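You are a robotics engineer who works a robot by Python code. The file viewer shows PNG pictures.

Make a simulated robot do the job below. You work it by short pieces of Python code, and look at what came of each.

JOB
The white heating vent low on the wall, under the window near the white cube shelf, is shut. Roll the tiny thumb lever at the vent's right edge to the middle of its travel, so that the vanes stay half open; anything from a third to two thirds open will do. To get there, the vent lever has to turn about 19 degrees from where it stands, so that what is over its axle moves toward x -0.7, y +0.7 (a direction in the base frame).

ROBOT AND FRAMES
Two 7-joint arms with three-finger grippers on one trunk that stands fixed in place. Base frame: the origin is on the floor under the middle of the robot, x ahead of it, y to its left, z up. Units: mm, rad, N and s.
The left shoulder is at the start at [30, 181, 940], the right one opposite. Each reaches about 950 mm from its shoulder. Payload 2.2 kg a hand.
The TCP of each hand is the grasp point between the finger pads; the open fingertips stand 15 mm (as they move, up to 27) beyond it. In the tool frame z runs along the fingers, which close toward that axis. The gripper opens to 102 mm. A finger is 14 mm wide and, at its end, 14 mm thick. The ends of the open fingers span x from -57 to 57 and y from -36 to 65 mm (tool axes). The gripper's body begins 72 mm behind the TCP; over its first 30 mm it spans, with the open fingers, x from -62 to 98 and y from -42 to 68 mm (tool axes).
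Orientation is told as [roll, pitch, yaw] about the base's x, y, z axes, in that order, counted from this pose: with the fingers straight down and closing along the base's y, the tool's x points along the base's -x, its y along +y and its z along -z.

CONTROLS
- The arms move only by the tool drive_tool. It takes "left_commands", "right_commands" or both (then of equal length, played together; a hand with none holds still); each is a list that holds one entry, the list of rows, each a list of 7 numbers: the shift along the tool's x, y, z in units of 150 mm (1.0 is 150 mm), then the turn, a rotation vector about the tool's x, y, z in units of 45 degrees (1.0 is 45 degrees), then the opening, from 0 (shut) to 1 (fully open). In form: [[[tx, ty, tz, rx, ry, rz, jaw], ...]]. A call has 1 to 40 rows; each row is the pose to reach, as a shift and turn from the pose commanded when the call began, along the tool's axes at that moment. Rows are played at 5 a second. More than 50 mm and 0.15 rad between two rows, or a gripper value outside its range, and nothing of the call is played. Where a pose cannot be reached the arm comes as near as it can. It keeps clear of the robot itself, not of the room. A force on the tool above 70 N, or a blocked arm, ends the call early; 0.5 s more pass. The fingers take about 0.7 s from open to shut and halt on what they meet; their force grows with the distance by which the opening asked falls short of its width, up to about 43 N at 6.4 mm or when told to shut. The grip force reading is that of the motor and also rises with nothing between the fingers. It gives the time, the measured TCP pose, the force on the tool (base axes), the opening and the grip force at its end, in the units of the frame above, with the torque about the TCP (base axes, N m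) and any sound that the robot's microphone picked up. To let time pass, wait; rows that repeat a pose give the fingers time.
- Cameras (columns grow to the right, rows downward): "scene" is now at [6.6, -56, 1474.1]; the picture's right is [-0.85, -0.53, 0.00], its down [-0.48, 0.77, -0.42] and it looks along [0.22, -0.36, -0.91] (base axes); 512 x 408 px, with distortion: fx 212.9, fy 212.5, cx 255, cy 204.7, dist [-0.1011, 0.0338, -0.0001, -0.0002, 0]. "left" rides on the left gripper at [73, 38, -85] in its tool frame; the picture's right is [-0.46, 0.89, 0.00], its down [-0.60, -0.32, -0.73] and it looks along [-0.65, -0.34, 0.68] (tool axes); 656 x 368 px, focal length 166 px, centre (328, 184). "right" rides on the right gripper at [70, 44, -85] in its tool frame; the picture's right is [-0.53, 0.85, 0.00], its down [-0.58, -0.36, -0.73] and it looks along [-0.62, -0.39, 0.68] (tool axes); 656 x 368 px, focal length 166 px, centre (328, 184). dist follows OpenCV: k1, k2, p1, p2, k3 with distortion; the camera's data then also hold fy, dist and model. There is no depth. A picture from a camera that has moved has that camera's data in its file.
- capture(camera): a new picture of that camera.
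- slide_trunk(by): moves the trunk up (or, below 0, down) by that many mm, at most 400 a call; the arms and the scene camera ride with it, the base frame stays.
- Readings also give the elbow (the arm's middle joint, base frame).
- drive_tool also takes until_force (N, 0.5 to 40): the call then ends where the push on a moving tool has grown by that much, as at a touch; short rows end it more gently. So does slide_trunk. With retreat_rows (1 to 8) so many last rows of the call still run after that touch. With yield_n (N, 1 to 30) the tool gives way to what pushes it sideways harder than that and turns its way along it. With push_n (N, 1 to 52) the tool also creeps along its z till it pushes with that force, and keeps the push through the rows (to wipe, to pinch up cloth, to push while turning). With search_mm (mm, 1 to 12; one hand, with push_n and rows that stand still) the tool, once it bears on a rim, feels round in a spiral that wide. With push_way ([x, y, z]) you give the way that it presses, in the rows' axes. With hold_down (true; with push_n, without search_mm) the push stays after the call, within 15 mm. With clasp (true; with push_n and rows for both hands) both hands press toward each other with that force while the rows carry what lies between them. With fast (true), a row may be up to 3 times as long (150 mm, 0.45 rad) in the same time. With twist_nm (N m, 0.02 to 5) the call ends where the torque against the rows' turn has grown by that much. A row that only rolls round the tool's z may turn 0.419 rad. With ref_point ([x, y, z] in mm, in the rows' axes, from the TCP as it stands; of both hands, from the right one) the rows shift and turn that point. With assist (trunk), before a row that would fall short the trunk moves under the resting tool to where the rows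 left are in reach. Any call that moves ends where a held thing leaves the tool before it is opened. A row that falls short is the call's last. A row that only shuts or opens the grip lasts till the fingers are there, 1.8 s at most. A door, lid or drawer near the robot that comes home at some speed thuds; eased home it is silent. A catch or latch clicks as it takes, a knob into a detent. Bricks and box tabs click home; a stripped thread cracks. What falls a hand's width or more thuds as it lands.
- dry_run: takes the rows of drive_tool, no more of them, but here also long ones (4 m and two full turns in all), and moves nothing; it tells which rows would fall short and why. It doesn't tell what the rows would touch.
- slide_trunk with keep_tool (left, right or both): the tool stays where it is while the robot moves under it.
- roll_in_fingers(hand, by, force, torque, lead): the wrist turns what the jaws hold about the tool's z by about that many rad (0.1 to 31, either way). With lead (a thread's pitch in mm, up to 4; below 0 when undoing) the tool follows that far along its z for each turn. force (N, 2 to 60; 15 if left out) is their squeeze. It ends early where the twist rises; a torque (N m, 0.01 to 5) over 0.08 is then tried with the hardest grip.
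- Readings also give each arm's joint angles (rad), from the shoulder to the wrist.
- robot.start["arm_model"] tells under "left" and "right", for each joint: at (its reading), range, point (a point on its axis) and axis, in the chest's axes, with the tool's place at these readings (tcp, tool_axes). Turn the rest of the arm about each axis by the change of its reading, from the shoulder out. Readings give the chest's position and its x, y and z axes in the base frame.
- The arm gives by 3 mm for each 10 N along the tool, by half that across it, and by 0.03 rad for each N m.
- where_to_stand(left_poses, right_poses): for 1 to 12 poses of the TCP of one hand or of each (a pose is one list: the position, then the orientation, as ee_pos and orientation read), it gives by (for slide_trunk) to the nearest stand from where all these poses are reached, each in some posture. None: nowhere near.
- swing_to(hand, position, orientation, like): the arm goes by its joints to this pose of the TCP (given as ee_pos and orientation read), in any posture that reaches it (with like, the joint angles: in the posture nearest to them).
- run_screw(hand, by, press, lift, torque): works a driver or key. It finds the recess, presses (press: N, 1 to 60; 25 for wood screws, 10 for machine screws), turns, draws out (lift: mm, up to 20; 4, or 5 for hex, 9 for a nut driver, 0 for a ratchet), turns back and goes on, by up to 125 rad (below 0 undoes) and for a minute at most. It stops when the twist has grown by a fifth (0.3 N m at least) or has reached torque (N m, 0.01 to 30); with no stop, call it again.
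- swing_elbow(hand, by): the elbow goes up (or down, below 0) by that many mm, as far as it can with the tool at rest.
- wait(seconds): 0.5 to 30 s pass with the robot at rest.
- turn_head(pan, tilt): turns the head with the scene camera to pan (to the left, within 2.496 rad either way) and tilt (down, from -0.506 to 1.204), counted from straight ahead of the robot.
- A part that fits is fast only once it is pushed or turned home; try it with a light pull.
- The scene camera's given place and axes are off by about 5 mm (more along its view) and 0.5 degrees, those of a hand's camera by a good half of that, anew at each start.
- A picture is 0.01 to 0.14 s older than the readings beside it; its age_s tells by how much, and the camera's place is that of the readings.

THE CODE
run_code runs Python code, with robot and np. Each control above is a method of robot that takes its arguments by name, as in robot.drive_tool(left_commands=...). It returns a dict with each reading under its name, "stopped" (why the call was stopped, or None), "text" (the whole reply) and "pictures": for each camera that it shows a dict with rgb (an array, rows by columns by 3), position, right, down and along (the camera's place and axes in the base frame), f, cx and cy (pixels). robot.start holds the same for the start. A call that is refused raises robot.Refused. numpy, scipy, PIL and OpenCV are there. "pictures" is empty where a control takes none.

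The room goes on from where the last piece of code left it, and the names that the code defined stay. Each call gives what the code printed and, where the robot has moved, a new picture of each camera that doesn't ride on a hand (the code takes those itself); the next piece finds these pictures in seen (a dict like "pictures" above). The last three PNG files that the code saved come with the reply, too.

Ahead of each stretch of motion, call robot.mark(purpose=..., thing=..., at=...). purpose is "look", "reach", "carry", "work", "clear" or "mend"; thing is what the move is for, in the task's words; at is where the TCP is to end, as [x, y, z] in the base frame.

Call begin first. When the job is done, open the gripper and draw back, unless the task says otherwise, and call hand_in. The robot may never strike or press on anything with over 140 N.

Request:
begin()

```text
The code runs in /workdir/runs/start0.
clock: 0.0
left_ee_pos: [418.2, -26.4, 450.8]
left_orientation: [0.001, 0.002, -0.001]
left_wrist_force: [0.3, -0.3, -1.0]
left_wrist_torque: [0.03, 0.03, -0.01]
left_grip_width: 99.7
left_finger_force: 0.0
left_joint angles: [-0.265, 1.169, 0.419, 1.543, -1.281, 0.351, 1.545]
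left_elbow: [374.0, 105.4, 999.7]
right_ee_pos: [129.4, -479.6, 358.5]
right_orientation: [0.002, 0.003, 0.0]
right_wrist_force: [-0.6, 0.0, 0.0]
right_wrist_torque: [-0.04, -0.02, 0.02]
right_grip_width: 99.3
right_finger_force: 0.0
right_joint angles: [1.33, 0.84, 0.607, 1.567, 0.363, -0.23, -1.698]
right_elbow: [107.8, -520.3, 933.5]
trunk travel left (down, up): [-24.0, 516.0]
chest position: [2.4, -2.6, 938.4]
chest axes: [[1.0, 0.0002, -0.0023], [-0.0002, 1.0, 0.0021], [0.0023, -0.0021, 1.0]]
head pan, tilt: [-1.009, 1.131]
at 0 s; pictures: scene
```

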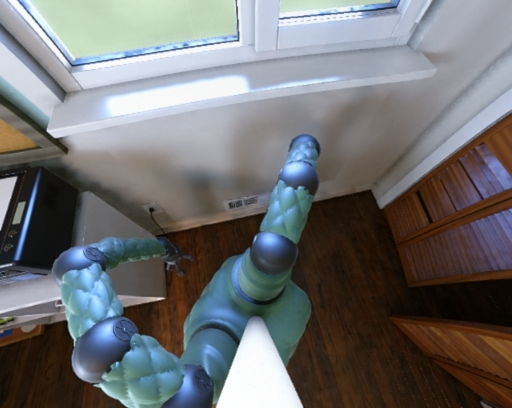

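```python
from PIL import Image
import cv2, json
print(robot.start.keys())
print(robot.start['arm_model'])
def save(p,name,s=2,crop=None):
    im=Image.fromarray(p['rgb'])
    if crop: im=im.crop(crop)
    im=im.resize((int(im.width*s),int(im.height*s)),Image.LANCZOS); im.save(name)
P={}
for c in ['scene','left','right']:
    r=robot.capture(camera=c)
    P[c]=r['pictures'][c]
    print({k:v for k,v in P[c].items() if k!='rgb'})
save(P['scene'],'s.png',6,(180,130,380,280))
save(P['left'],'l.png');save(P['right'],'r.png')
```

```text
dict_keys(['stopped', 'text', 'clock', 'left_ee_pos', 'left_orientation', 'left_wrist_force', 'left_wrist_torque', 'left_grip_width', 'left_finger_force', 'left_joint angles', 'left_elbow', 'right_ee_pos', 'right_orientation', 'right_wrist_force', 'right_wrist_torque', 'right_grip_width', 'right_finger_force', 'right_joint angles', 'right_elbow', 'trunk travel left (down, up)', 'chest position', 'chest axes', 'head pan, tilt', 'pictures', 'arm_model'])
{'left': {'at': [-0.26581, 1.16902, 0.4194, 1.5427, -1.28072, 0.35168, 1.54479], 'range': [[-2.25147, 2.25147], [-1.46608, 2.05949], [-0.45379, 1.65806], [0.03491, 2.56563], [-2.86234, 2.86234], [-2.00713, 2.00713], [-3.00197, 3.00197]], 'point': [[28.2, 125.5, -156.2], [27.8, 183.3, 1.0], [193.9, 166.0, 85.7], [373.9, 105.8, 64.2], [411.9, 58.1, -35.6], [414.8, -23.5, -255.9], [415.0, -23.8, -325.9]], 'axis': [[-0.0022, 0.3449, 0.9386], [0.2634, 0.9057, -0.3322], [0.2634, 0.9057, -0.3322], [0.2634, 0.9057, -0.3322], [-0.0123, 0.3475, 0.9376], [0.9997, 0.0263, 0.0034], [-0.0035, 0.0034, 1.0]], 'slides': [False, False, False, False, False, False, False], 'tcp': [415.6, -24.3, -484.4], 'tool_axes': [[-1.0, -0.0002, -0.0034], [-0.0002, 1.0, -0.0034], [0.0035, -0.0034, -1.0]]}, 'right': {'at': [1.32959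, 0.84003, 0.60772, 1.56696, 0.36338, -0.22986, -1.69838], 'range': [[-2.25147, 2.25147], [-1.46608, 2.05949], [-0.45379, 1.65806], [0.03491, 2.56563], [-2.86234, 2.86234], [-2.00713, 2.00713], [-3.00197, 3.00197]], 'point': [[28.2, -122.1, -155.7], [27.8, -179.2, 1.8], [60.9, -349.1, 73.2], [106.6, -517.9, -3.7], [119.2, -529.3, -119.4], [126.9, -477.0, -348.3], [127.1, -477.2, -418.3]], 'axis': [[0.0022, 0.3409, -0.9401], [0.9709, 0.2246, 0.0837], [0.9709, 0.2246, 0.0837], [0.9709, 0.2246, 0.0837], [0.0324, 0.2228, -0.9743], [0.9919, -0.1273, 0.0039], [0.0035, -0.0033, -1.0]], 'slides': [False, False, False, False, False, False, False], 'tcp': [127.7, -477.7, -576.8], 'tool_axes': [[-1.0, 0.0001, -0.0035], [0.0001, 1.0, -0.0033], [0.0035, -0.0033, -1.0]]}}
{'position': array([   6.6,  -56. , 1474.1]), 'right': array([-8.464e-01, -5.325e-01,  8.000e-04]), 'down': array([-0.4829,  0.7669, -0.4227]), 'along': array([ 0.2245, -0.3582, -0.9063]), 'f': 212.9, 'cx': 255.0, 'cy': 204.7, 'fy': 212.5, 'dist': array([-1.011e-01,  3.380e-02, -1.000e-04, -2.000e-04,  0.000e+00]), 'model': 'radial', 'age_s': 0.106}
{'position': array([344.5,  11.7, 533.8]), 'right': array([ 4.661e-01,  8.847e-01, -6.000e-04]), 'down': array([ 0.6048, -0.3181,  0.73  ]), 'along': array([ 0.6457, -0.3407, -0.6834]), 'f': 166.5, 'cx': 328.0, 'cy': 184.0, 'age_s': 0.091}
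{'position': array([  59.6, -435.2,  442.8]), 'right': array([ 5.340e-01,  8.456e-01, -2.000e-04]), 'down': array([ 0.5781, -0.365 ,  0.7297]), 'along': array([ 0.6169, -0.3898, -0.6837]), 'f': 166.5, 'cx': 328.0, 'cy': 184.0, 'age_s': 0.101}
at 0 s; pictures: s.png, l.png, r.png
```

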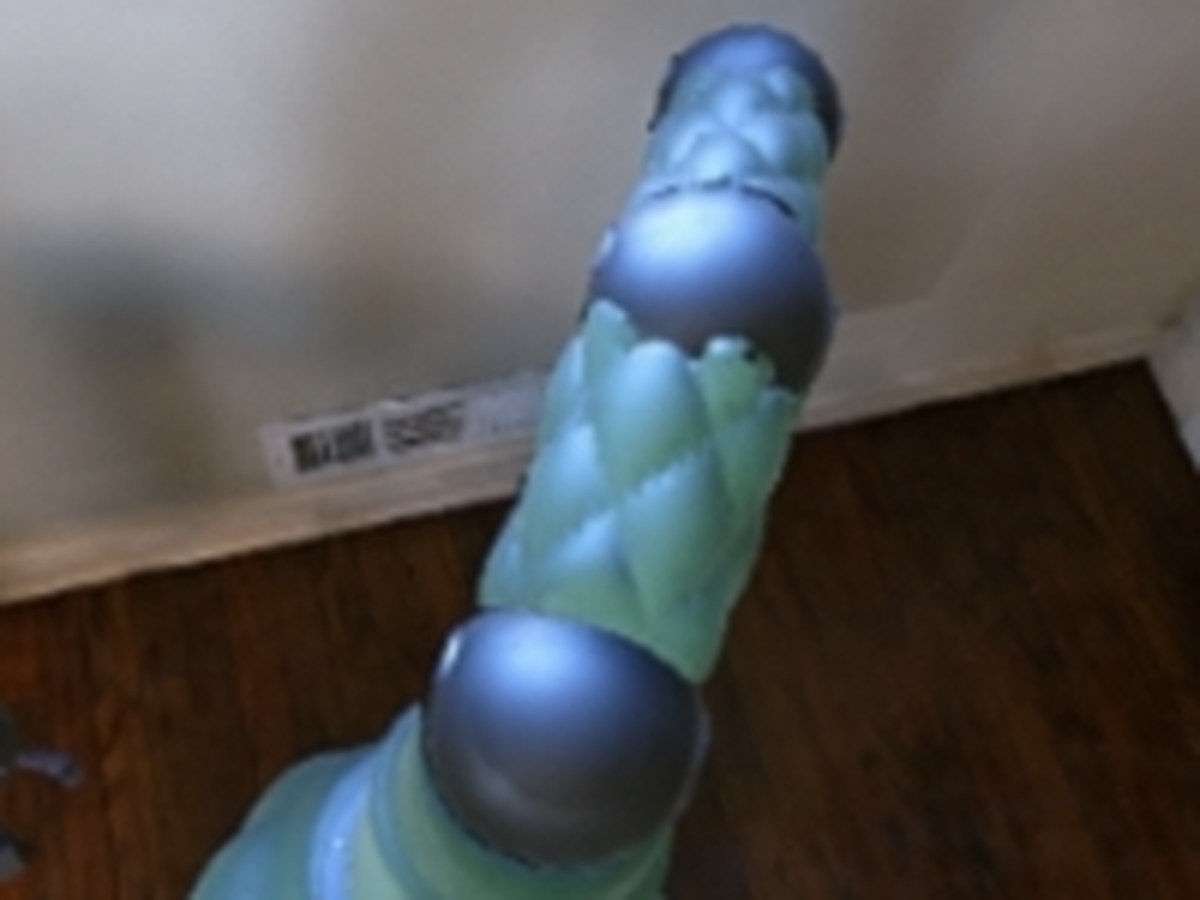

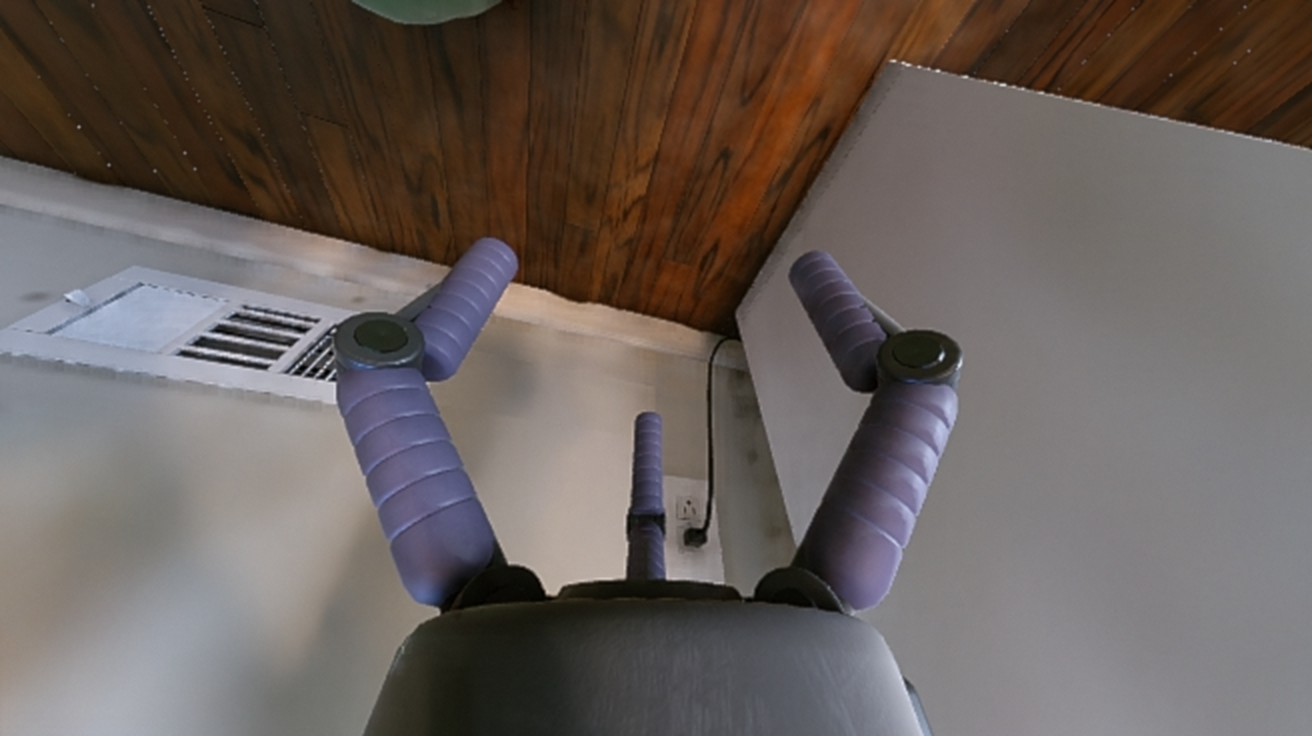

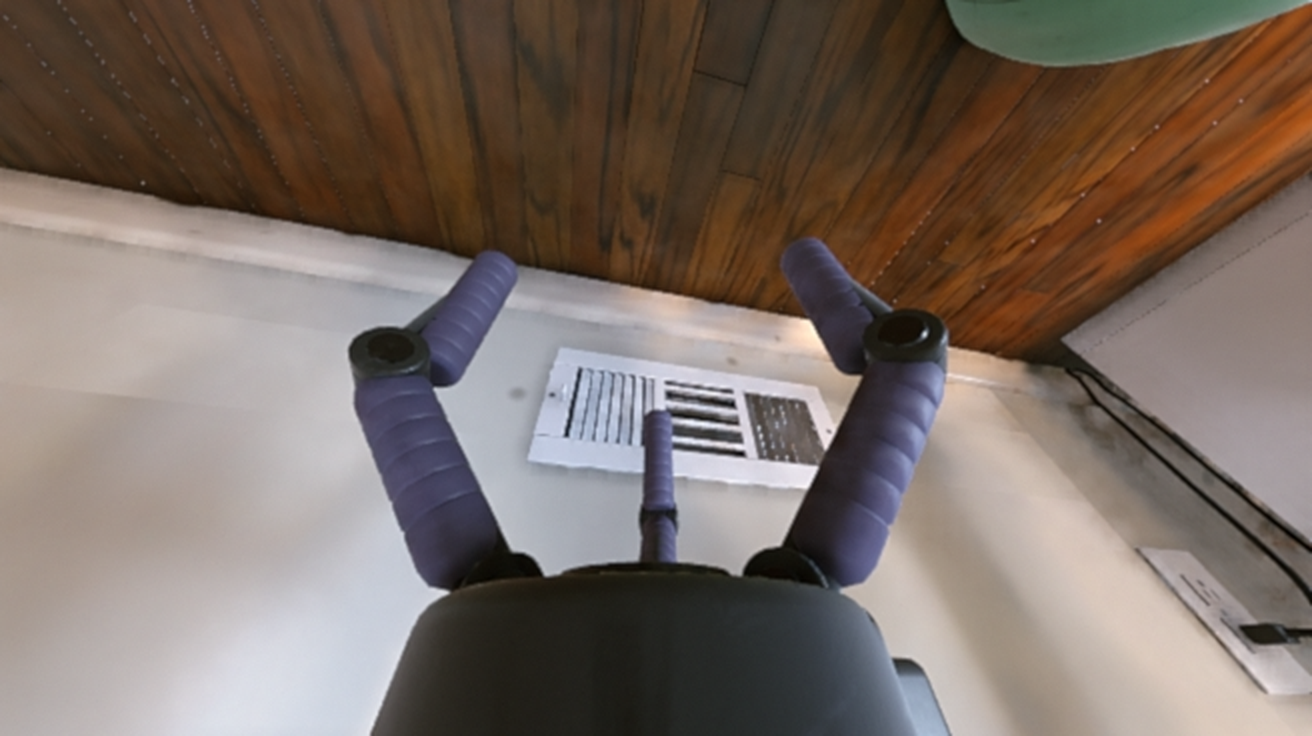

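```python
save(P['left'],'l.png',10,(0,120,130,210));save(P['right'],'r.png',8,(255,160,425,255))
```

```text
at 0 s; pictures: l.png, r.png
```

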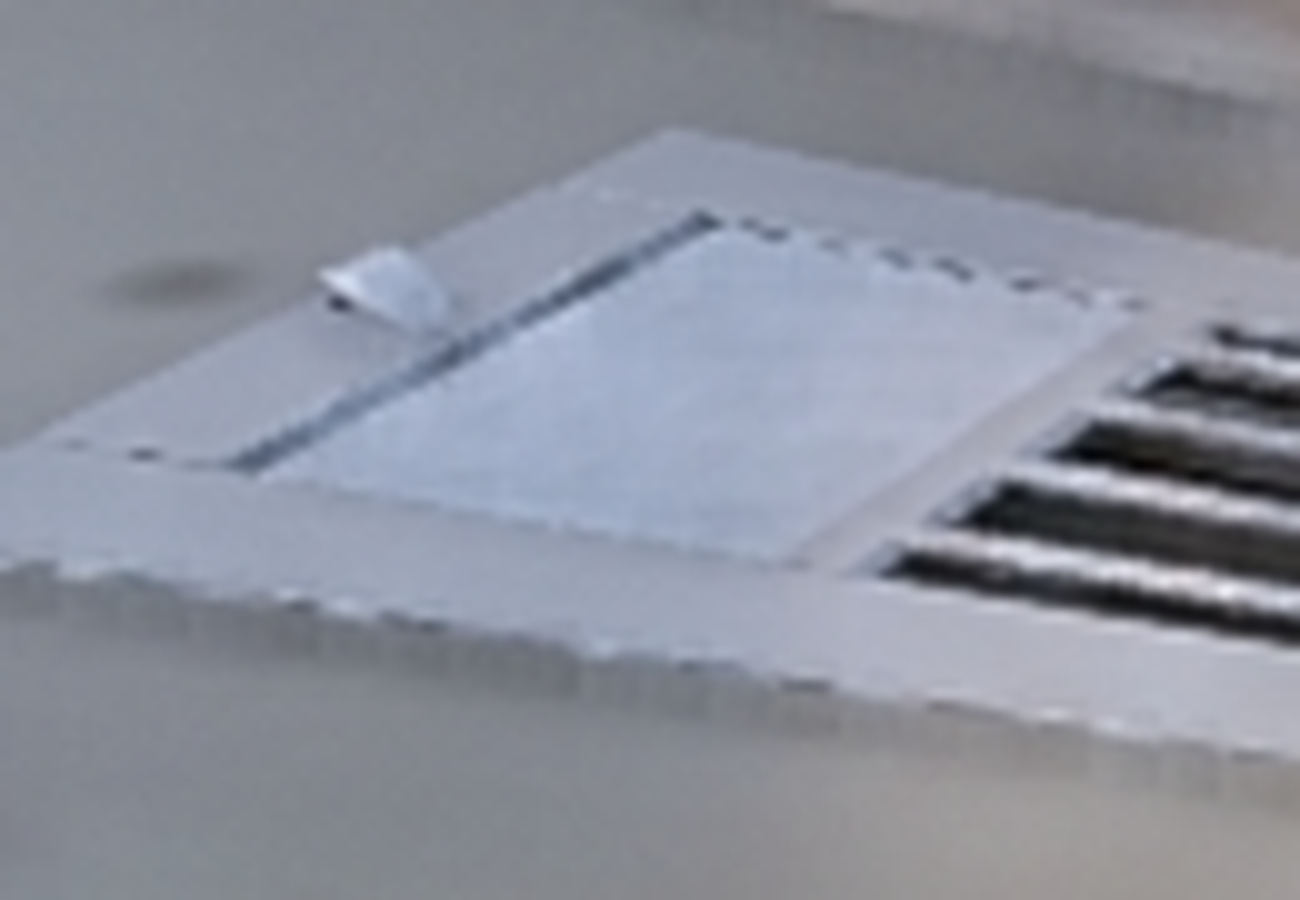

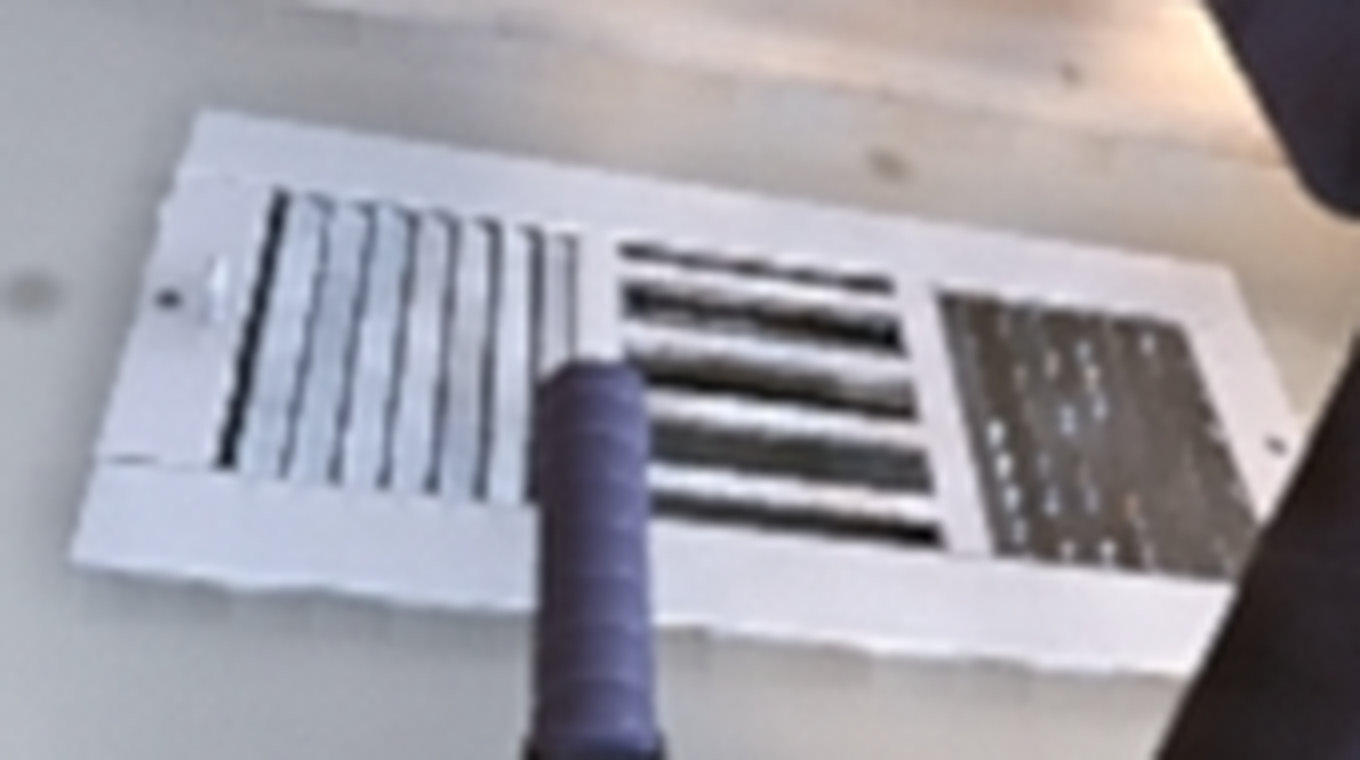

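```python
def ray(p,u,v):
    if 'dist' in p:
        K=np.array([[p['f'],0,p['cx']],[0,p['fy'],p['cy']],[0,0,1]])
        x,y=cv2.undistortPoints(np.array([[[u,v]]],float),K,p['dist'])[0,0]
    else: x,y=(u-p['cx'])/p['f'],(v-p['cy'])/p['f']
    d=p['along']+x*p['right']+y*p['down']
    return np.array(p['position']),d/np.linalg.norm(d)
def tri(rays):
    A=np.zeros((3,3));b=np.zeros(3)
    for o,d in rays:
        M=np.eye(3)-np.outer(d,d);A+=M;b+=M@o
    X=np.linalg.solve(A,b)
    return X,[round(float(np.linalg.norm(np.cross(X-o,d))),1) for o,d in rays]
def proj(p,X):
    d=np.array(X)-p['position'];z=d@p['along']
    return np.array([p['cx']+p['f']*(d@p['right'])/z,p['cy']+p['f']*(d@p['down'])/z])
np.set_printoptions(precision=3,suppress=True)
L=lambda x,y:ray(P['left'],x/10,120+y/10)
Rr=lambda x,y:ray(P['right'],255+x/8,160+y/8)
for n,a,b in [('BR',(672,130),(203,112)),('oBR',(705,212),(277,188)),('oTR',(228,466),(216,466)),('screw',(338,302),(168,298)),('spot',(178,283),(33,292)),('midBR',(1210,325),(620,243)),('tipTop',(320,274),(212,290)),('tipBot',(395,248),(220,258))]:
    print(n,*tri([L(*a),Rr(*b)]))
def onz(r,z=0): o,d=r; return o+d*(z-o[2])/d[2]
for u,v in [(0,167),(440,250),(600,280),(1000,357)]: print(onz(ray(P['right'],u/2,v/2)))
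for u,v in [(0,157),(440,263),(720,332)]: print(onz(ray(P['left'],u/2,v/2)))
for u,v in [(0,603),(500,497),(810,430),(1145,358)]: print(onz(ray(P['scene'],180+u/6,130+v/6)))
```

```text
BR [ 230.887 -678.692  150.883] [1.1, 1.1]
oBR [ 249.942 -661.094  175.46 ] [1.5, 1.5]
oTR [ 249.856 -661.101  269.709] [0.5, 0.5]
screw [ 232.572 -673.314  224.582] [0.1, 0.1]
spot [ 213.483 -703.966  221.81 ] [0.6, 0.6]
midBR [ 323.771 -589.101  177.087] [0.5, 0.5]
tipTop [ 230.835 -654.353  230.214] [0.9, 0.9]
tipBot [ 232.1   -655.94   217.799] [1.1, 1.1]
[ -249.327 -1158.371     0.   ]
[  90.464 -815.404    0.   ]
[ 248.707 -655.234   -0.   ]
[ 778.478 -125.126    0.   ]
[  38.739 -865.854    0.   ]
[ 433.738 -464.269    0.   ]
[813.512 -83.712   0.   ]
[ 725.203 -169.223    0.   ]
[ 282.85  -614.809    0.   ]
[  -8.213 -908.577    0.   ]
[ -355.022 -1256.205    -0.   ]
at 0 s; pictures: none, as the robot has not moved
```

```python
n=np.array([-1,1,0])/2**.5; w=np.array([1,1,0])/2**.5; Z=np.array([0,0,1.])
B=np.array([w,n,Z])
def W(a,b,c): return a*w+b*n+c*Z
def rect(p,w0,nr=(-660,-610),zr=(200,250),s=16,img=None):
    nn,zz=np.meshgrid(np.arange(nr[0],nr[1],1/s),np.arange(zr[1],zr[0],-1/s))
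    X=w0*w+nn[...,None]*n+zz[...,None]*Z
    d=X-p['position'];z=d@p['along']
    u=p['cx']+p['f']*(d@p['right'])/z-.5; v=p['cy']+p['f']*(d@p['down'])/z-.5
    im=cv2.remap((p['rgb'] if img is None else img).astype(np.float32),u.astype(np.float32),v.astype(np.float32),cv2.INTER_CUBIC)
    return im
def stretch(im,lo=1,hi=99.8):
    a,b=np.percentile(im,[lo,hi]); return np.clip((im-a)/(b-a)*255,0,255).astype(np.uint8)
def grid(im,nr=(-660,-610),zr=(200,250),s=16):
    im=im.copy()
    for a in range(nr[0],nr[1],5):
        for b in range(zr[0],zr[1]+1,5):
            cv2.circle(im,(int((a-nr[0])*s),int((zr[1]-b)*s)),2,(255,0,0),-1)
        cv2.putText(im,str(a),(int((a-nr[0])*s),12),0,.4,(255,255,0))
    for b in range(zr[0],zr[1],5): cv2.putText(im,str(b),(2,int((zr[1]-b)*s)),0,.4,(255,255,0))
    return im
def avg(c,k=8):
    ps=[robot.capture(camera=c)['pictures'][c] for _ in range(k)]
    p=dict(ps[0]); p['f32']=np.mean([q['rgb'].astype(np.float32) for q in ps],0); p['rgb']=p['f32'].round().astype(np.uint8); return p
L0=avg('left');R0=avg('right')
Image.fromarray(grid(stretch(rect(L0,-299,img=L0['f32'])))).save('a.png')
Image.fromarray(stretch(cv2.resize(R0['f32'][175:225,262:302],None,fx=20,fy=20,interpolation=cv2.INTER_CUBIC),15)).save('b.png')
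```

```text
at 0 s; pictures: a.png, b.png
```

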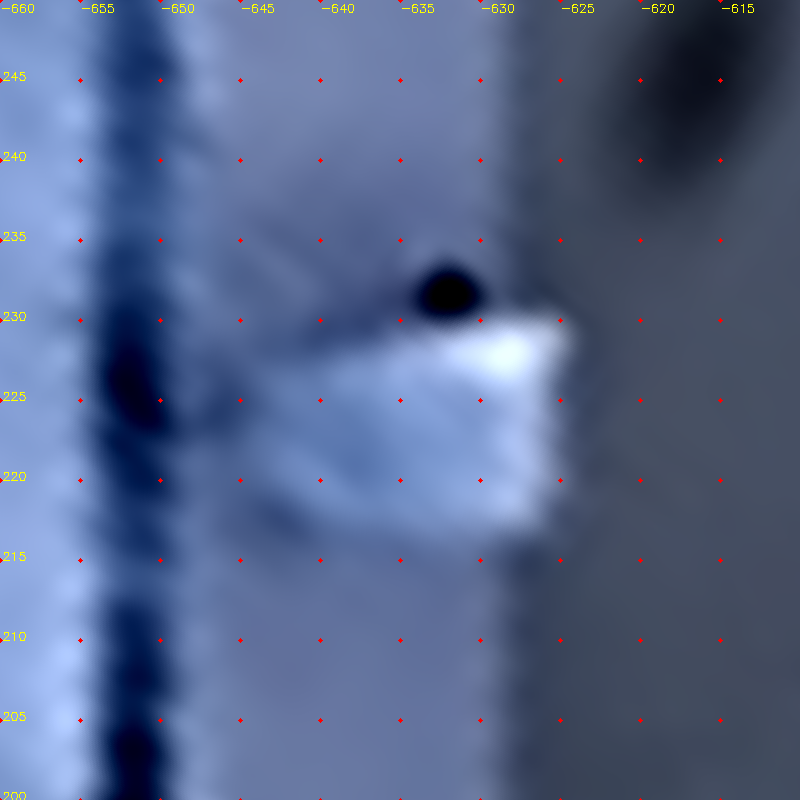

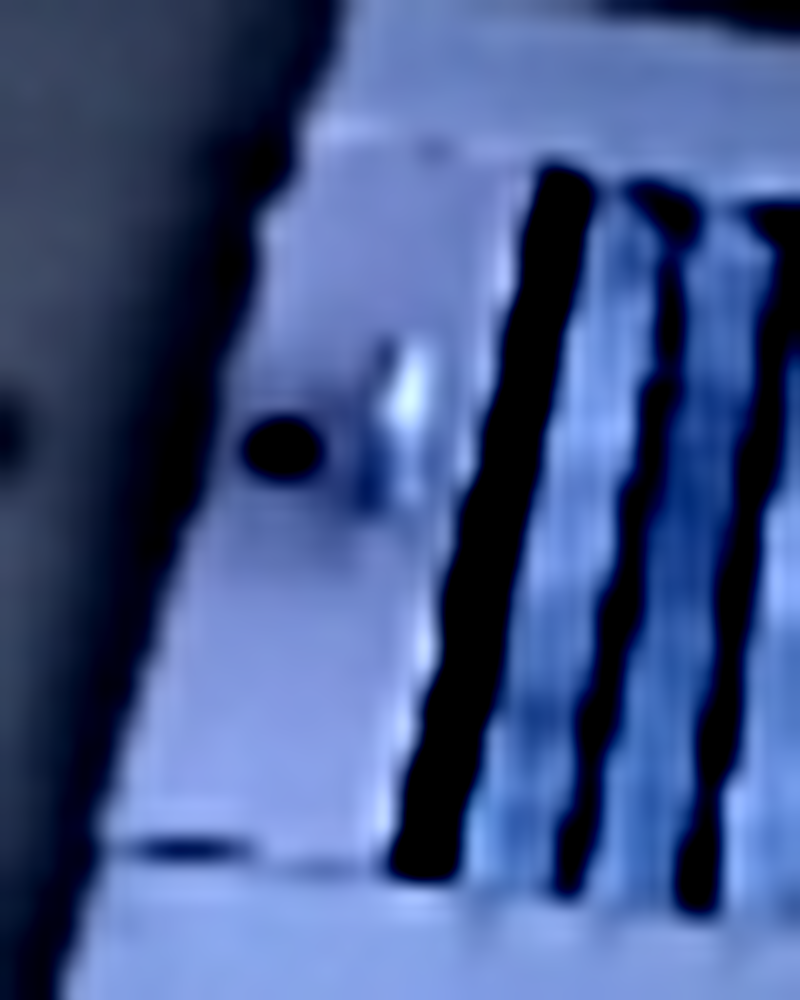

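```python
from scipy.spatial.transform import Rotation as Rot
R00=np.diag([-1.,1,-1])
def Rof(o): return Rot.from_euler('xyz',o).as_matrix()@R00
def oof(R): return Rot.from_matrix(R@R00.T).as_euler('xyz')
st=robot.start
p0=np.array(st['right_ee_pos']);Rs=Rof(st['right_orientation'])
s=4
im=cv2.resize(R0['rgb'],None,fx=s,fy=s,interpolation=cv2.INTER_CUBIC)
im=np.clip(im.astype(float)*1.5,0,255).astype(np.uint8)
for a in (90,-30,210):
    e=np.array([np.cos(np.radians(a)),np.sin(np.radians(a)),0])
    for zz in (8,-15):
        c=58*e+np.array([0,0,zz]); C=p0+Rs@c
        v=C-R0['position'];v/=np.linalg.norm(v);u1=np.cross(v,Z);u1/=np.linalg.norm(u1);u2=np.cross(v,u1)
        for t in np.linspace(0,6.28,24):
            q=proj(R0,C+7*(np.cos(t)*u1+np.sin(t)*u2))*s
            cv2.circle(im,(int(q[0]),int(q[1])),1,(255,255,0),-1)
Image.fromarray(im[400:1250,650:1950]).save('a.png')
print(Rs.T@(R0['position']-p0))
```

```text
[ 70.053  44.568 -84.001]
at 0 s; pictures: a.png
```

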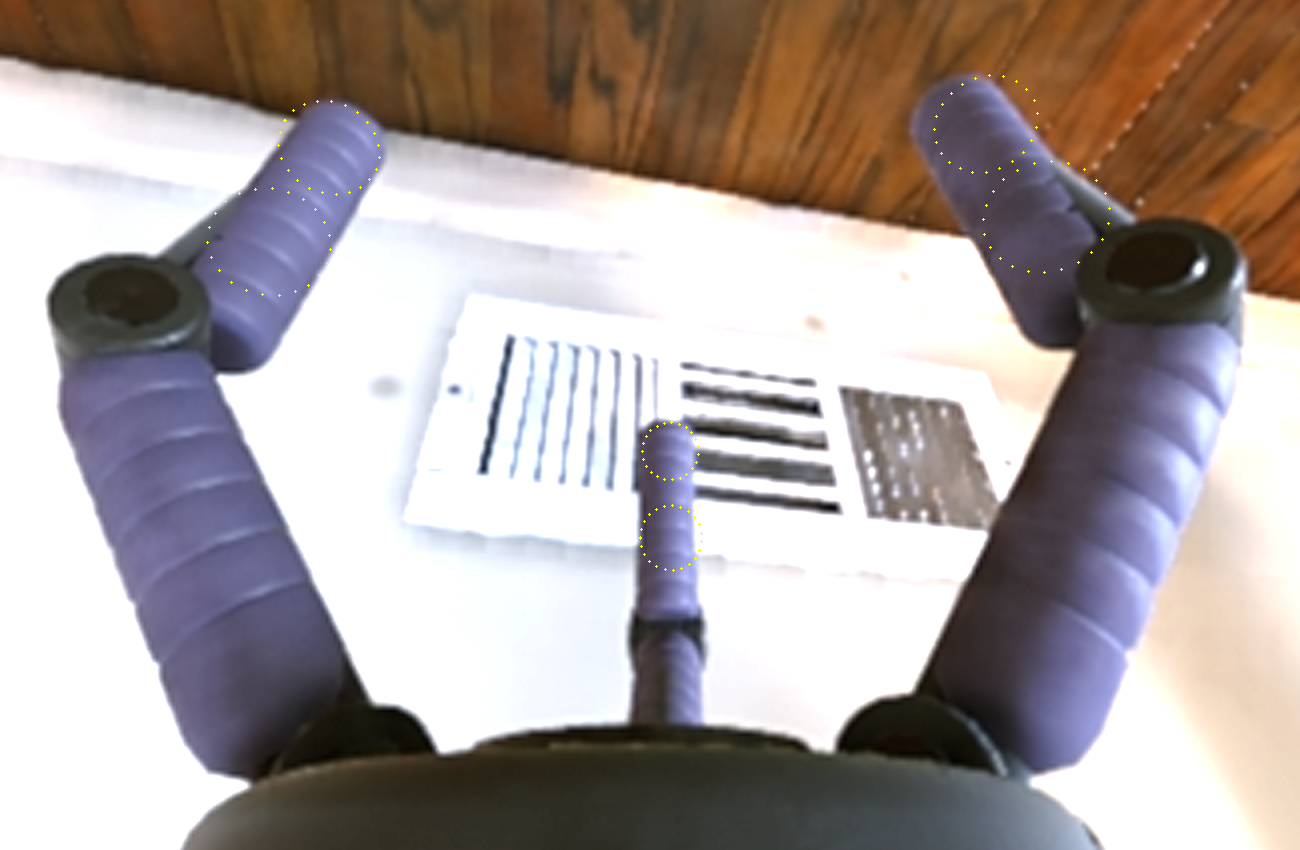

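```python
camp=Rs.T@(R0['position']-p0); camR=Rs.T@np.array([R0['right'],R0['down'],R0['along']]).T
def cam_at(p,R):
    A=R@camR; return dict(position=p+R@camp,right=A[:,0],down=A[:,1],along=A[:,2],f=166.5,cx=328,cy=184)
E={k:np.array([np.cos(np.radians(a)),np.sin(np.radians(a)),0]) for k,a in zip('ABC',(90,-30,210))}
tipc={k:57*E[k]+[0,0,8] for k in E}
lev=W(-299.5,-633,223); target=W(-299.5,-630,237)
# sill
def onn(r,v): o,d=r; return o+d*(v-o@n)/(d@n)
print('sill back',B@onn(ray(P['scene'],66,95),-648),B@onn(ray(P['scene'],409,45),-648))
res=[]
for tilt in range(20,65,5):
  for az in range(-60,61,10):
    hz=-n*np.cos(np.radians(az))-w*np.sin(np.radians(az))
    Rt=Rot.from_rotvec(np.cross(-Z,hz)*np.radians(tilt)).as_matrix()
    for roll in range(-120,121,10):
        R=Rt@R00@Rot.from_euler('z',roll,degrees=True).as_matrix()
        for k in 'ABC':
            p=target-R@tipc[k]
            cl=min((p+R@tipc[j])@n+642-7 for j in 'ABC' if j!=k)
            kn=min((p+R@(68*E[j]+[0,0,-28]))@n+642-10 for j in 'ABC')
            c=cam_at(p,R)
            if cl<25 or kn<10 or c['position']@n+642<60: continue
            q=proj(c,lev);J=np.array([proj(c,lev+n)-q,proj(c,lev+Z)-q])
            ang=np.degrees(Rot.from_matrix(R@Rs.T).magnitude())
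            res.append((abs(np.linalg.det(J)),k,tilt,az,roll,round(ang),round(cl),round(kn),q.round(),(B@(c['position']-lev)).round()))
for lim in (45,60,75,90,120):
    print(lim)
    for k in 'ABC':
        for r in sorted([r for r in res if r[5]<=lim and r[1]==k],key=lambda r:-r[0])[:2]: print('  ',r)
q=proj(L0,lev);print(np.array([proj(L0,lev+n)-q,proj(L0,lev+Z)-q]))
```

```text
sill back [ 358.16  -648.    1110.755] [-678.916 -648.    1118.654]
45
   (np.float64(0.5627641406543511), 'C', 30, -10, -30, 42, 25, 13, array([332., 199.]), array([-102.,  134.,   35.]))
   (np.float64(0.5512535505392454), 'C', 40, -40, -20, 45, 31, 13, array([327., 198.]), array([-94., 140.,  -5.]))
60
   (np.float64(0.5780886998134391), 'C', 35, 40, 50, 60, 34, 10, array([332., 198.]), array([101., 137.,   9.]))
   (np.float64(0.5767384840435251), 'C', 45, -50, -20, 49, 29, 11, array([325., 199.]), array([-97., 136., -16.]))
75
   (np.float64(1.731276150409719), 'B', 45, -50, -60, 74, 41, 10, array([250., 116.]), array([-73.,  97.,  28.]))
   (np.float64(1.6129215026578763), 'B', 55, -50, -50, 73, 33, 14, array([246., 114.]), array([-63., 104.,  12.]))
   (np.float64(0.6117079261027676), 'C', 45, 50, 50, 66, 29, 11, array([334., 198.]), array([102., 132., -17.]))
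   (np.float64(0.5900202920860296), 'C', 45, 40, 50, 66, 27, 15, array([332., 198.]), array([ 99., 134., -20.]))
90
   (np.float64(1.6973162460240512), 'A', 45, 50, 80, 90, 27, 12, array([405., 110.]), array([65., 97., 33.]))
   (np.float64(1.5026626014713051), 'A', 45, 40, 80, 90, 26, 15, array([402., 110.]), array([ 59., 102.,  30.]))
   (np.float64(2.13219272872632), 'B', 60, -50, -70, 90, 60, 13, array([252., 115.]), array([-82.,  88.,  -5.]))
   (np.float64(2.087831553962002), 'B', 55, -50, -70, 87, 58, 12, array([252., 115.]), array([-83.,  88.,   5.]))
   (np.float64(0.6117079261027676), 'C', 45, 50, 50, 66, 29, 11, array([334., 198.]), array([102., 132., -17.]))
   (np.float64(0.5900202920860296), 'C', 45, 40, 50, 66, 27, 15, array([332., 198.]), array([ 99., 134., -20.]))
120
   (np.float64(2.4767192370723374), 'A', 55, 50, 110, 119, 69, 12, array([397., 111.]), array([93., 73.,  9.]))
   (np.float64(2.4050657733189826), 'A', 50, 50, 110, 117, 67, 10, array([397., 111.]), array([93., 73., 19.]))
   (np.float64(2.5501942432424474), 'B', 60, -50, -100, 112, 66, 13, array([261., 120.]), array([-106.,   56.,   -1.]))
   (np.float64(2.5028525372162176), 'B', 55, -50, -100, 111, 70, 12, array([261., 120.]), array([-106.,   57.,    9.]))
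   (np.float64(0.6117079261027676), 'C', 45, 50, 50, 66, 29, 11, array([334., 198.]), array([102., 132., -17.]))
   (np.float64(0.5900202920860296), 'C', 45, 40, 50, 66, 27, 15, array([332., 198.]), array([ 99., 134., -20.]))
[[-0.412 -0.36 ]
 [-0.534  0.263]]
at 0 s; pictures: none, as the robot has not moved
```

```python
am=st['arm_model']['right']
ch=np.array(st['chest position']);chA=np.array(st['chest axes']).T
def fk(q):
    pts=np.array(am['point']+[am['tcp']],float);ax=np.array(am['axis'],float);T=np.array(am['tool_axes']).T
    for i in range(7):
        Rm=Rot.from_rotvec(ax[i]/np.linalg.norm(ax[i])*(q[i]-am['at'][i])).as_matrix()
        pts[i+1:]=(pts[i+1:]-pts[i])@Rm.T+pts[i];ax[i+1:]=ax[i+1:]@Rm.T;T=Rm@T
    return pts@chA.T+ch,chA@T
def ik(q,p,R):
    q=np.array(q,float)
    def err(q):
        a,T=fk(q);return np.r_[(p-a[-1])/300,Rot.from_matrix(R@T.T).as_rotvec()]
    for _ in range(12):
        e=err(q);J=np.array([(e-err(q+1e-4*np.eye(7)[i]))/1e-4 for i in range(7)]).T
        q+=J.T@np.linalg.solve(J@J.T+1e-4*np.eye(6),e); q=np.clip(q,*np.array(am['range']).T)
        if np.linalg.norm(e)<1e-3:break
    return q,np.linalg.norm(err(q))
def rows_to(pc,Rc,p,R,N,jaw=1.0,ease=True):
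    rv=Rot.from_matrix(Rc.T@R).as_rotvec();d=Rc.T@(p-pc);out=[]
    for i in range(1,N+1):
        t=i/N; t=(1-np.cos(np.pi*t))/2*.6+.4*t if ease else t
        out.append([*map(float,d*t/150),*map(float,rv*t/(np.pi/4)),jaw])
    return out
def Rpose(tilt,az,roll):
    hz=-n*np.cos(np.radians(az))-w*np.sin(np.radians(az))
    return Rot.from_rotvec(np.cross(-Z,hz)*np.radians(tilt)).as_matrix()@R00@Rot.from_euler('z',roll,degrees=True).as_matrix()
for k,tilt,az,roll in [('B',45,-30,-75),('B',50,-20,-80),('B',45,-10,-80),('A',45,30,100),('A',50,35,100)]:
    R=Rpose(tilt,az,roll);p=target-R@tipc[k];c=cam_at(p,R)
    q=proj(c,lev);J=np.array([proj(c,lev+n)-q,proj(c,lev+Z)-q])
    print(k,tilt,az,roll,'det',np.linalg.det(J).round(2),'cam',B@(c['position']-lev),'rot',np.degrees(Rot.from_matrix(R@Rs.T).magnitude()))
    print(' tips',[(B@(p+R@tipc[j]-lev)).round() for j in 'ABC'],'knuckle',min((p+R@(68*E[j]+[0,0,-28]))@n+642-10 for j in 'ABC'))
    qq=np.array(am['at']);rv=Rot.from_matrix(Rs.T@R).as_rotvec()
    for t in np.linspace(.1,1,10): qq,e=ik(qq,p0+(p-p0)*t,Rs@Rot.from_rotvec(rv*t).as_matrix())
    print(' q',qq,round(e,4));print((fk(qq)[0]@B.T).round()[2:].tolist())
    print(robot.dry_run(right_commands=[rows_to(p0,Rs,p,R,18)])['text'])
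```

```text
B 45 -30 -75 det 1.69 cam [-76.278  93.739  27.388] rot 85.83956351941495
 tips [array([ 13.,  80., -46.]), array([ 0.,  3., 14.]), array([85., 52., 14.])] knuckle 15.91421956790748
 q [ 1.507  1.622  0.267  0.767 -1.385 -0.729 -1.386] 0.0
[[-220.0, -280.0, 867.0], [-300.0, -375.0, 721.0], [-333.0, -416.0, 617.0], [-350.0, -443.0, 384.0], [-326.0, -486.0, 335.0], [-270.0, -583.0, 223.0]]
every row is in reach
B 50 -20 -80 det 1.62 cam [-74.994  95.32   23.173] rot 92.16543978352395
 tips [array([  3.,  69., -59.]), array([ 0.,  3., 14.]), array([84., 51., -6.])] knuckle 20.555980194128097
 q [ 1.509  1.689  0.314  0.667 -1.168 -0.801 -1.697] 0.0
[[-217.0, -276.0, 855.0], [-285.0, -357.0, 696.0], [-317.0, -397.0, 591.0], [-332.0, -422.0, 358.0], [-314.0, -472.0, 313.0], [-273.0, -586.0, 211.0]]
every row is in reach
B 45 -10 -80 det 1.37 cam [-67.231  98.474  38.411] rot 89.9828615036895
 tips [array([ -4.,  73., -56.]), array([-0.,  3., 14.]), array([ 83.,  48., -16.])] knuckle 19.698797018038476
 q [ 1.457  1.6    0.384  0.761 -0.866 -0.724 -1.99 ] 0.0
[[-214.0, -287.0, 871.0], [-278.0, -376.0, 714.0], [-302.0, -412.0, 606.0], [-302.0, -427.0, 371.0], [-294.0, -476.0, 322.0], [-274.0, -586.0, 210.0]]
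every row is in reach
A 45 30 100 det -1.75 cam [72.713 92.266 30.446] rot 107.2345127801929
 tips [array([-0.,  3., 14.]), array([-20.,  81., -43.]), array([-88.,  47.,  20.])] knuckle 16.213917338918804
 q [ 1.355  1.495  0.52   0.778  0.016 -0.778  0.332] 0.0
[[-203.0, -303.0, 891.0], [-251.0, -397.0, 732.0], [-266.0, -434.0, 621.0], [-252.0, -445.0, 387.0], [-277.0, -487.0, 338.0], [-333.0, -585.0, 226.0]]
every row is in reach
A 50 35 100 det -1.92 cam [76.318 90.589 19.453] rot 108.84505863213171
 tips [array([ 0.,  3., 14.]), array([-24.,  79., -44.]), array([-86.,  50.,  27.])] knuckle 16.680443285378033
 q [ 1.327  1.534  0.553  0.708  0.125 -0.873  0.24 ] 0.0
[[-198.0, -304.0, 884.0], [-235.0, -391.0, 718.0], [-248.0, -429.0, 608.0], [-232.0, -441.0, 374.0], [-263.0, -485.0, 329.0], [-333.0, -584.0, 227.0]]
every row is in reach
at 0 s; pictures: scene
```

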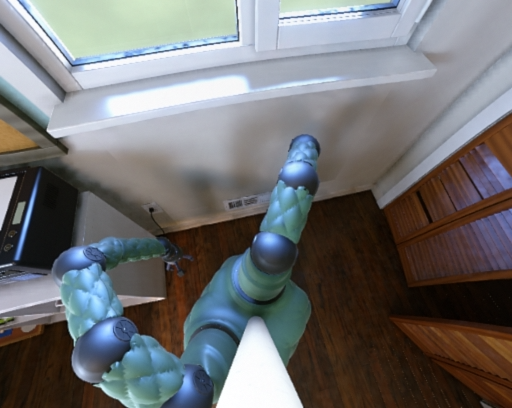

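```python
Rg=Rpose(48,-22,-78)
pre=W(-299.5,-618,256); p1=pre-Rg@tipc['B']
rv=Rot.from_matrix(Rs.T@Rg).as_rotvec()
cl=min(((p0+(p1-p0)*t)+Rs@Rot.from_rotvec(rv*t).as_matrix()@x)@n+642-10 for t in np.linspace(0,1,30) for j in 'ABC' for x in (tipc[j],68*E[j]+[0,0,-28]))
print('clearance',cl); assert cl>10
robot.mark(purpose='reach',thing='vent lever',at=p1.tolist())
r=robot.drive_tool(right_commands=[rows_to(p0,Rs,p1,Rg,16)])
print(r['text'])
R1=avg('right');L1=avg('left');r1=r
save(R1,'r.png',2)
q=proj(R1,lev);print(q)
save(R1,'r2.png',10,(int(q[0])-50,int(q[1])-45,int(q[0])+50,int(q[1])+45))
save(L1,'l.png',10,(0,120,130,210))
```

```text
clearance 14.000000000000114
clock: 4.4
left_ee_pos: [418.3, -26.1, 450.4]
left_orientation: [0.001, 0.002, -0.001]
left_wrist_force: [0.0, 0.0, 0.2]
left_wrist_torque: [0.0, 0.01, 0.01]
left_grip_width: 99.7
left_finger_force: 0.1
left_joint angles: [-0.265, 1.171, 0.417, 1.543, -1.278, 0.353, 1.539]
left_elbow: [375.2, 103.4, 1001.4]
right_ee_pos: [213.7, -597.4, 234.8]
right_orientation: [-0.832, 0.14, 1.294]
right_wrist_force: [0.0, 0.9, 0.2]
right_wrist_torque: [-0.01, 0.0, -0.01]
right_grip_width: 99.3
right_finger_force: 0.0
right_joint angles: [1.52, 1.527, 0.4, 0.822, -1.152, -0.812, -1.717]
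right_elbow: [45.5, -477.9, 731.4]
right joints allow a turn about the tool's z of: [4.712, -1.571]
trunk travel left (down, up): [-24.0, 516.0]
chest position: [2.2, -2.7, 938.4]
chest axes: [[1.0, 0.0, -0.0021], [0.0, 1.0, 0.0022], [0.0021, -0.0022, 1.0]]
head pan, tilt: [-1.009, 1.131]
[274.132  97.445]
at 4 s; pictures: scene, r.png, r2.png, l.png
```

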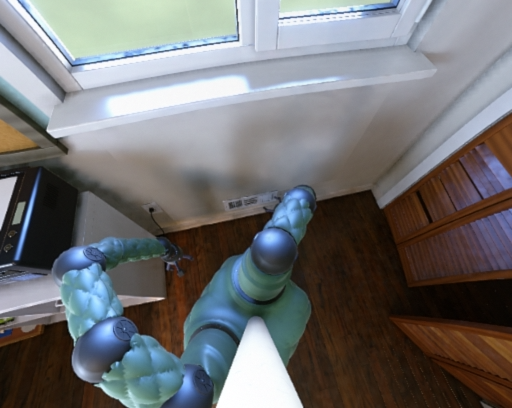

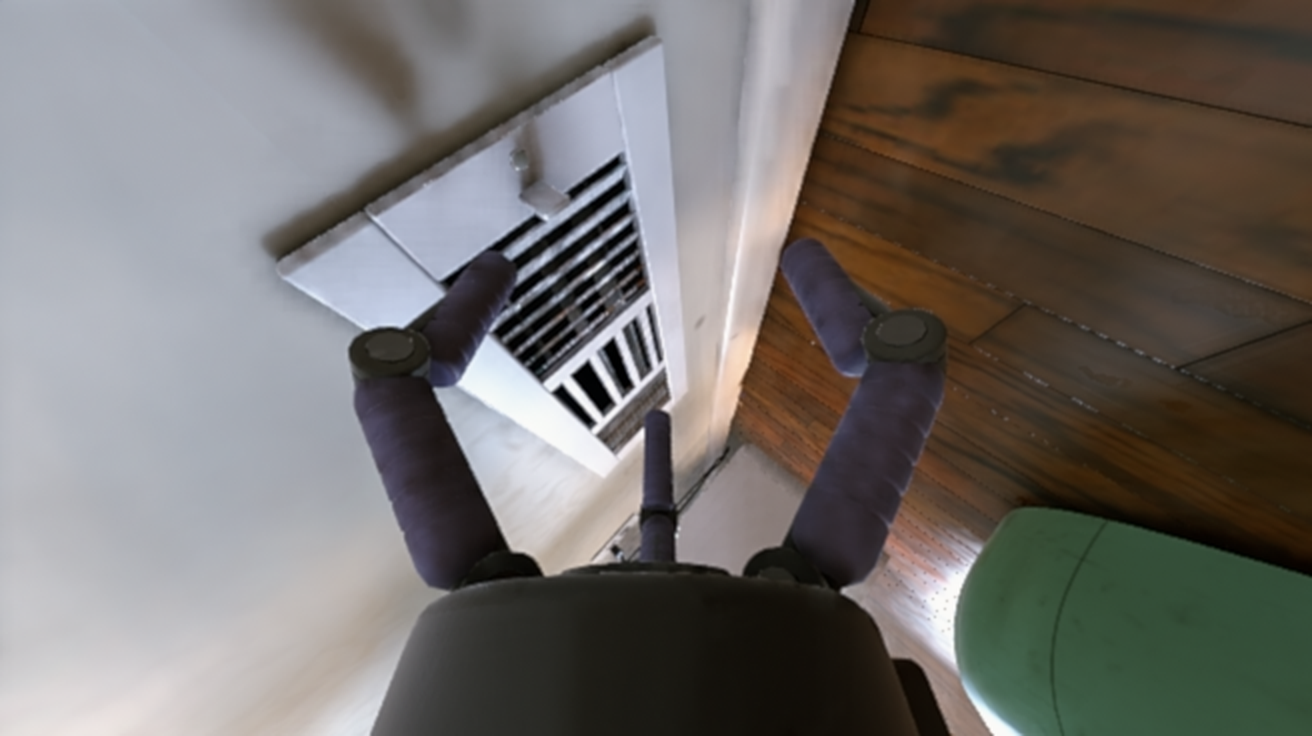

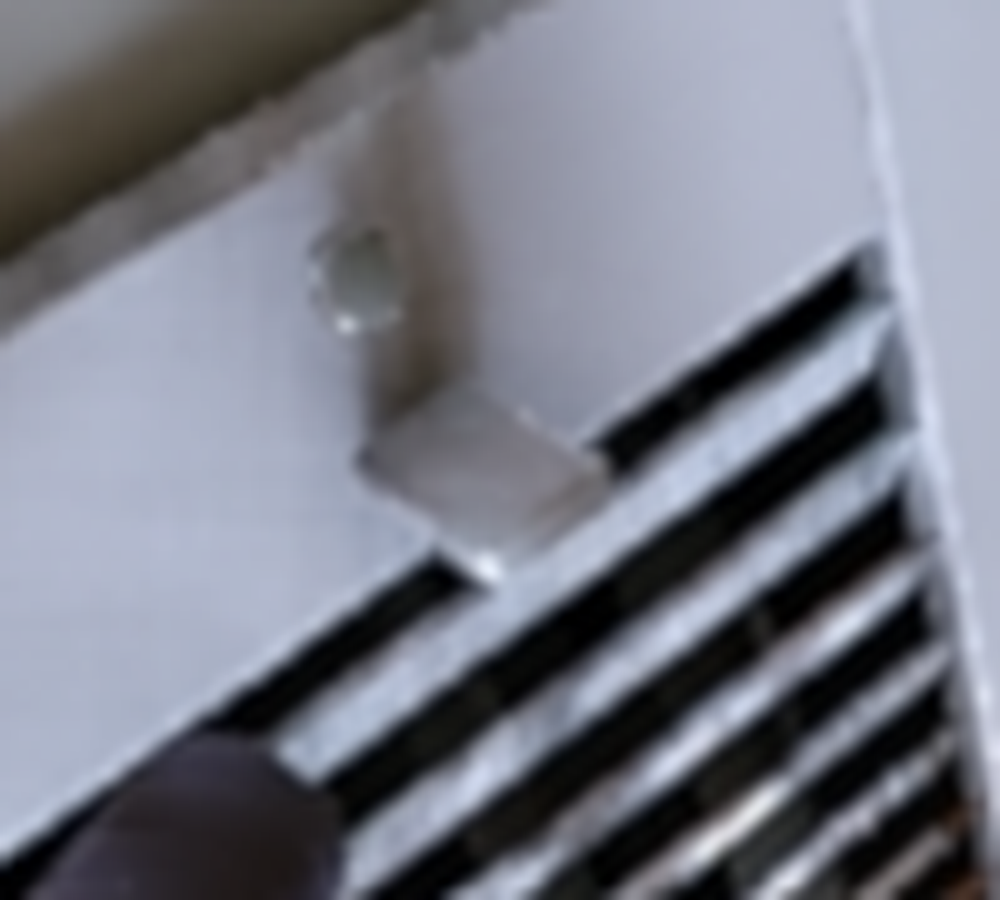

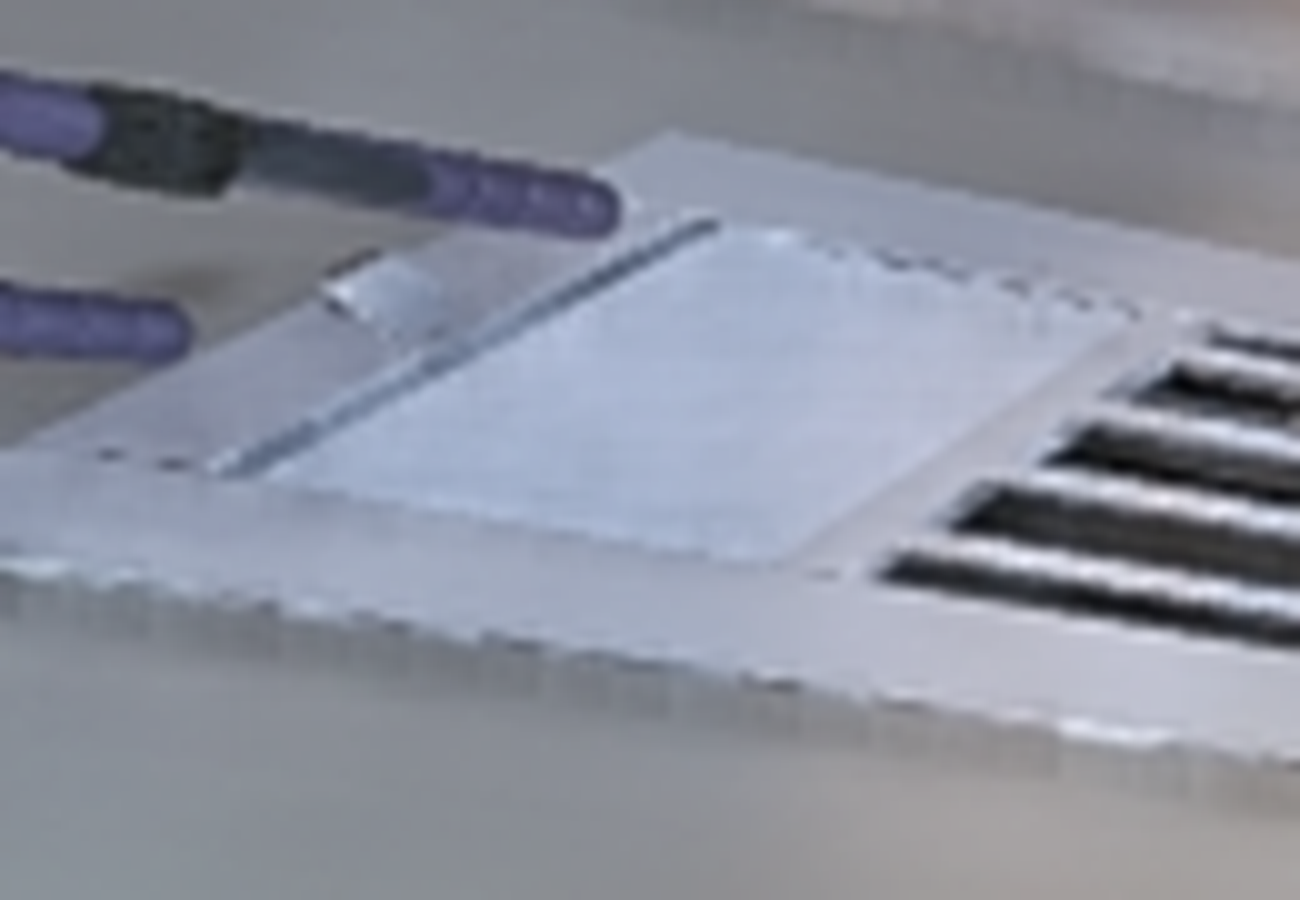

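```python
La=lambda x,y:ray(L1,x/10,120+y/10)
Ra=lambda x,y:ray(R1,224+x/10,52+y/10)
pm=np.array(r1['right_ee_pos']);Rm=Rof(r1['right_orientation'])
print('model B',B@(pm+Rm@tipc['B']),'C',B@(pm+Rm@tipc['C']),proj(R1,pm+Rm@tipc['B']),proj(L1,pm+Rm@tipc['B']),proj(L1,pm+Rm@tipc['C']))
for nm,a,b in [('tipTop',(322,285),(492,580)),('tipBot',(388,255),(612,472)),('oBR',(708,218),(872,238)),('fingerB',(130,326),(235,835))]:
    X,e=tri([La(*a),Ra(*b)]);print(nm,B@X,e)
for nm,a,b in [('screw',(168,298),(358,278)),('oBR',(277,188),(872,238)),('tipTop',(212,290),(492,580)),('tipBot',(220,258),(612,472))]:
    X,e=tri([Rr(*a),Ra(*b)]);print('RR',nm,B@X,e)
for nm,a,b in [('BR',(203,112),(661,41)),('TR',(70,560),(281,276))]:
    X,e=tri([Rr(*a),ray(R1,b[0]/2,b[1]/2)]);print('RR',nm,B@X,e)
def sph(im,p,C,org,s,col=(255,255,0),rad=7):
    v=C-p['position'];v/=np.linalg.norm(v);u1=np.cross(v,Z);u1/=np.linalg.norm(u1);u2=np.cross(v,u1)
    for t in np.linspace(0,6.28,36):
        q=(proj(p,C+rad*(np.cos(t)*u1+np.sin(t)*u2))-org)*s
        cv2.circle(im,(int(q[0]),int(q[1])),2,col,-1)
def crop(p,org,sz,s): return cv2.resize(p['rgb'][org[1]:org[1]+sz[1],org[0]:org[0]+sz[0]],None,fx=s,fy=s,interpolation=cv2.INTER_CUBIC)
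a=crop(R1,(224,80),(70,70),12);sph(a,R1,pm+Rm@tipc['B'],(224,80),12)
b=crop(L1,(0,115),(70,70),12);sph(b,L1,pm+Rm@tipc['B'],(0,115),12);sph(b,L1,pm+Rm@tipc['C'],(0,115),12)
Image.fromarray(np.hstack([a,b])).save('a.png')
Image.fromarray(np.hstack([grid(stretch(rect(R1,-301,img=R1['f32']))),grid(stretch(rect(L1,-299,img=L1['f32'])))])).save('b.png')
```

```text
model B [-299.873 -618.2    257.217] C [-214.486 -570.594  243.441] [245.598 135.647] [ 11.251 152.819] [ 54.23  140.334]
tipTop [-297.484 -625.727  230.655] [0.2, 0.2]
tipBot [-298.18  -626.528  218.532] [0.1, 0.1]
oBR [-288.32  -643.607  176.764] [1.7, 1.7]
fingerB [-298.817 -618.491  255.984] [0.2, 0.2]
RR screw [-311.262 -639.081  225.284] [0.5, 0.5]
RR oBR [-290.429 -641.581  180.117] [0.3, 0.3]
RR tipTop [-299.007 -624.314  231.716] [0.7, 0.7]
RR tipBot [-299.184 -625.964  219.641] [0.9, 0.9]
RR BR [-316.56  -643.387  151.676] [0.4, 0.4]
RR TR [-317.239 -642.521  298.687] [0.5, 0.5]
at 4 s; pictures: a.png, b.png
```

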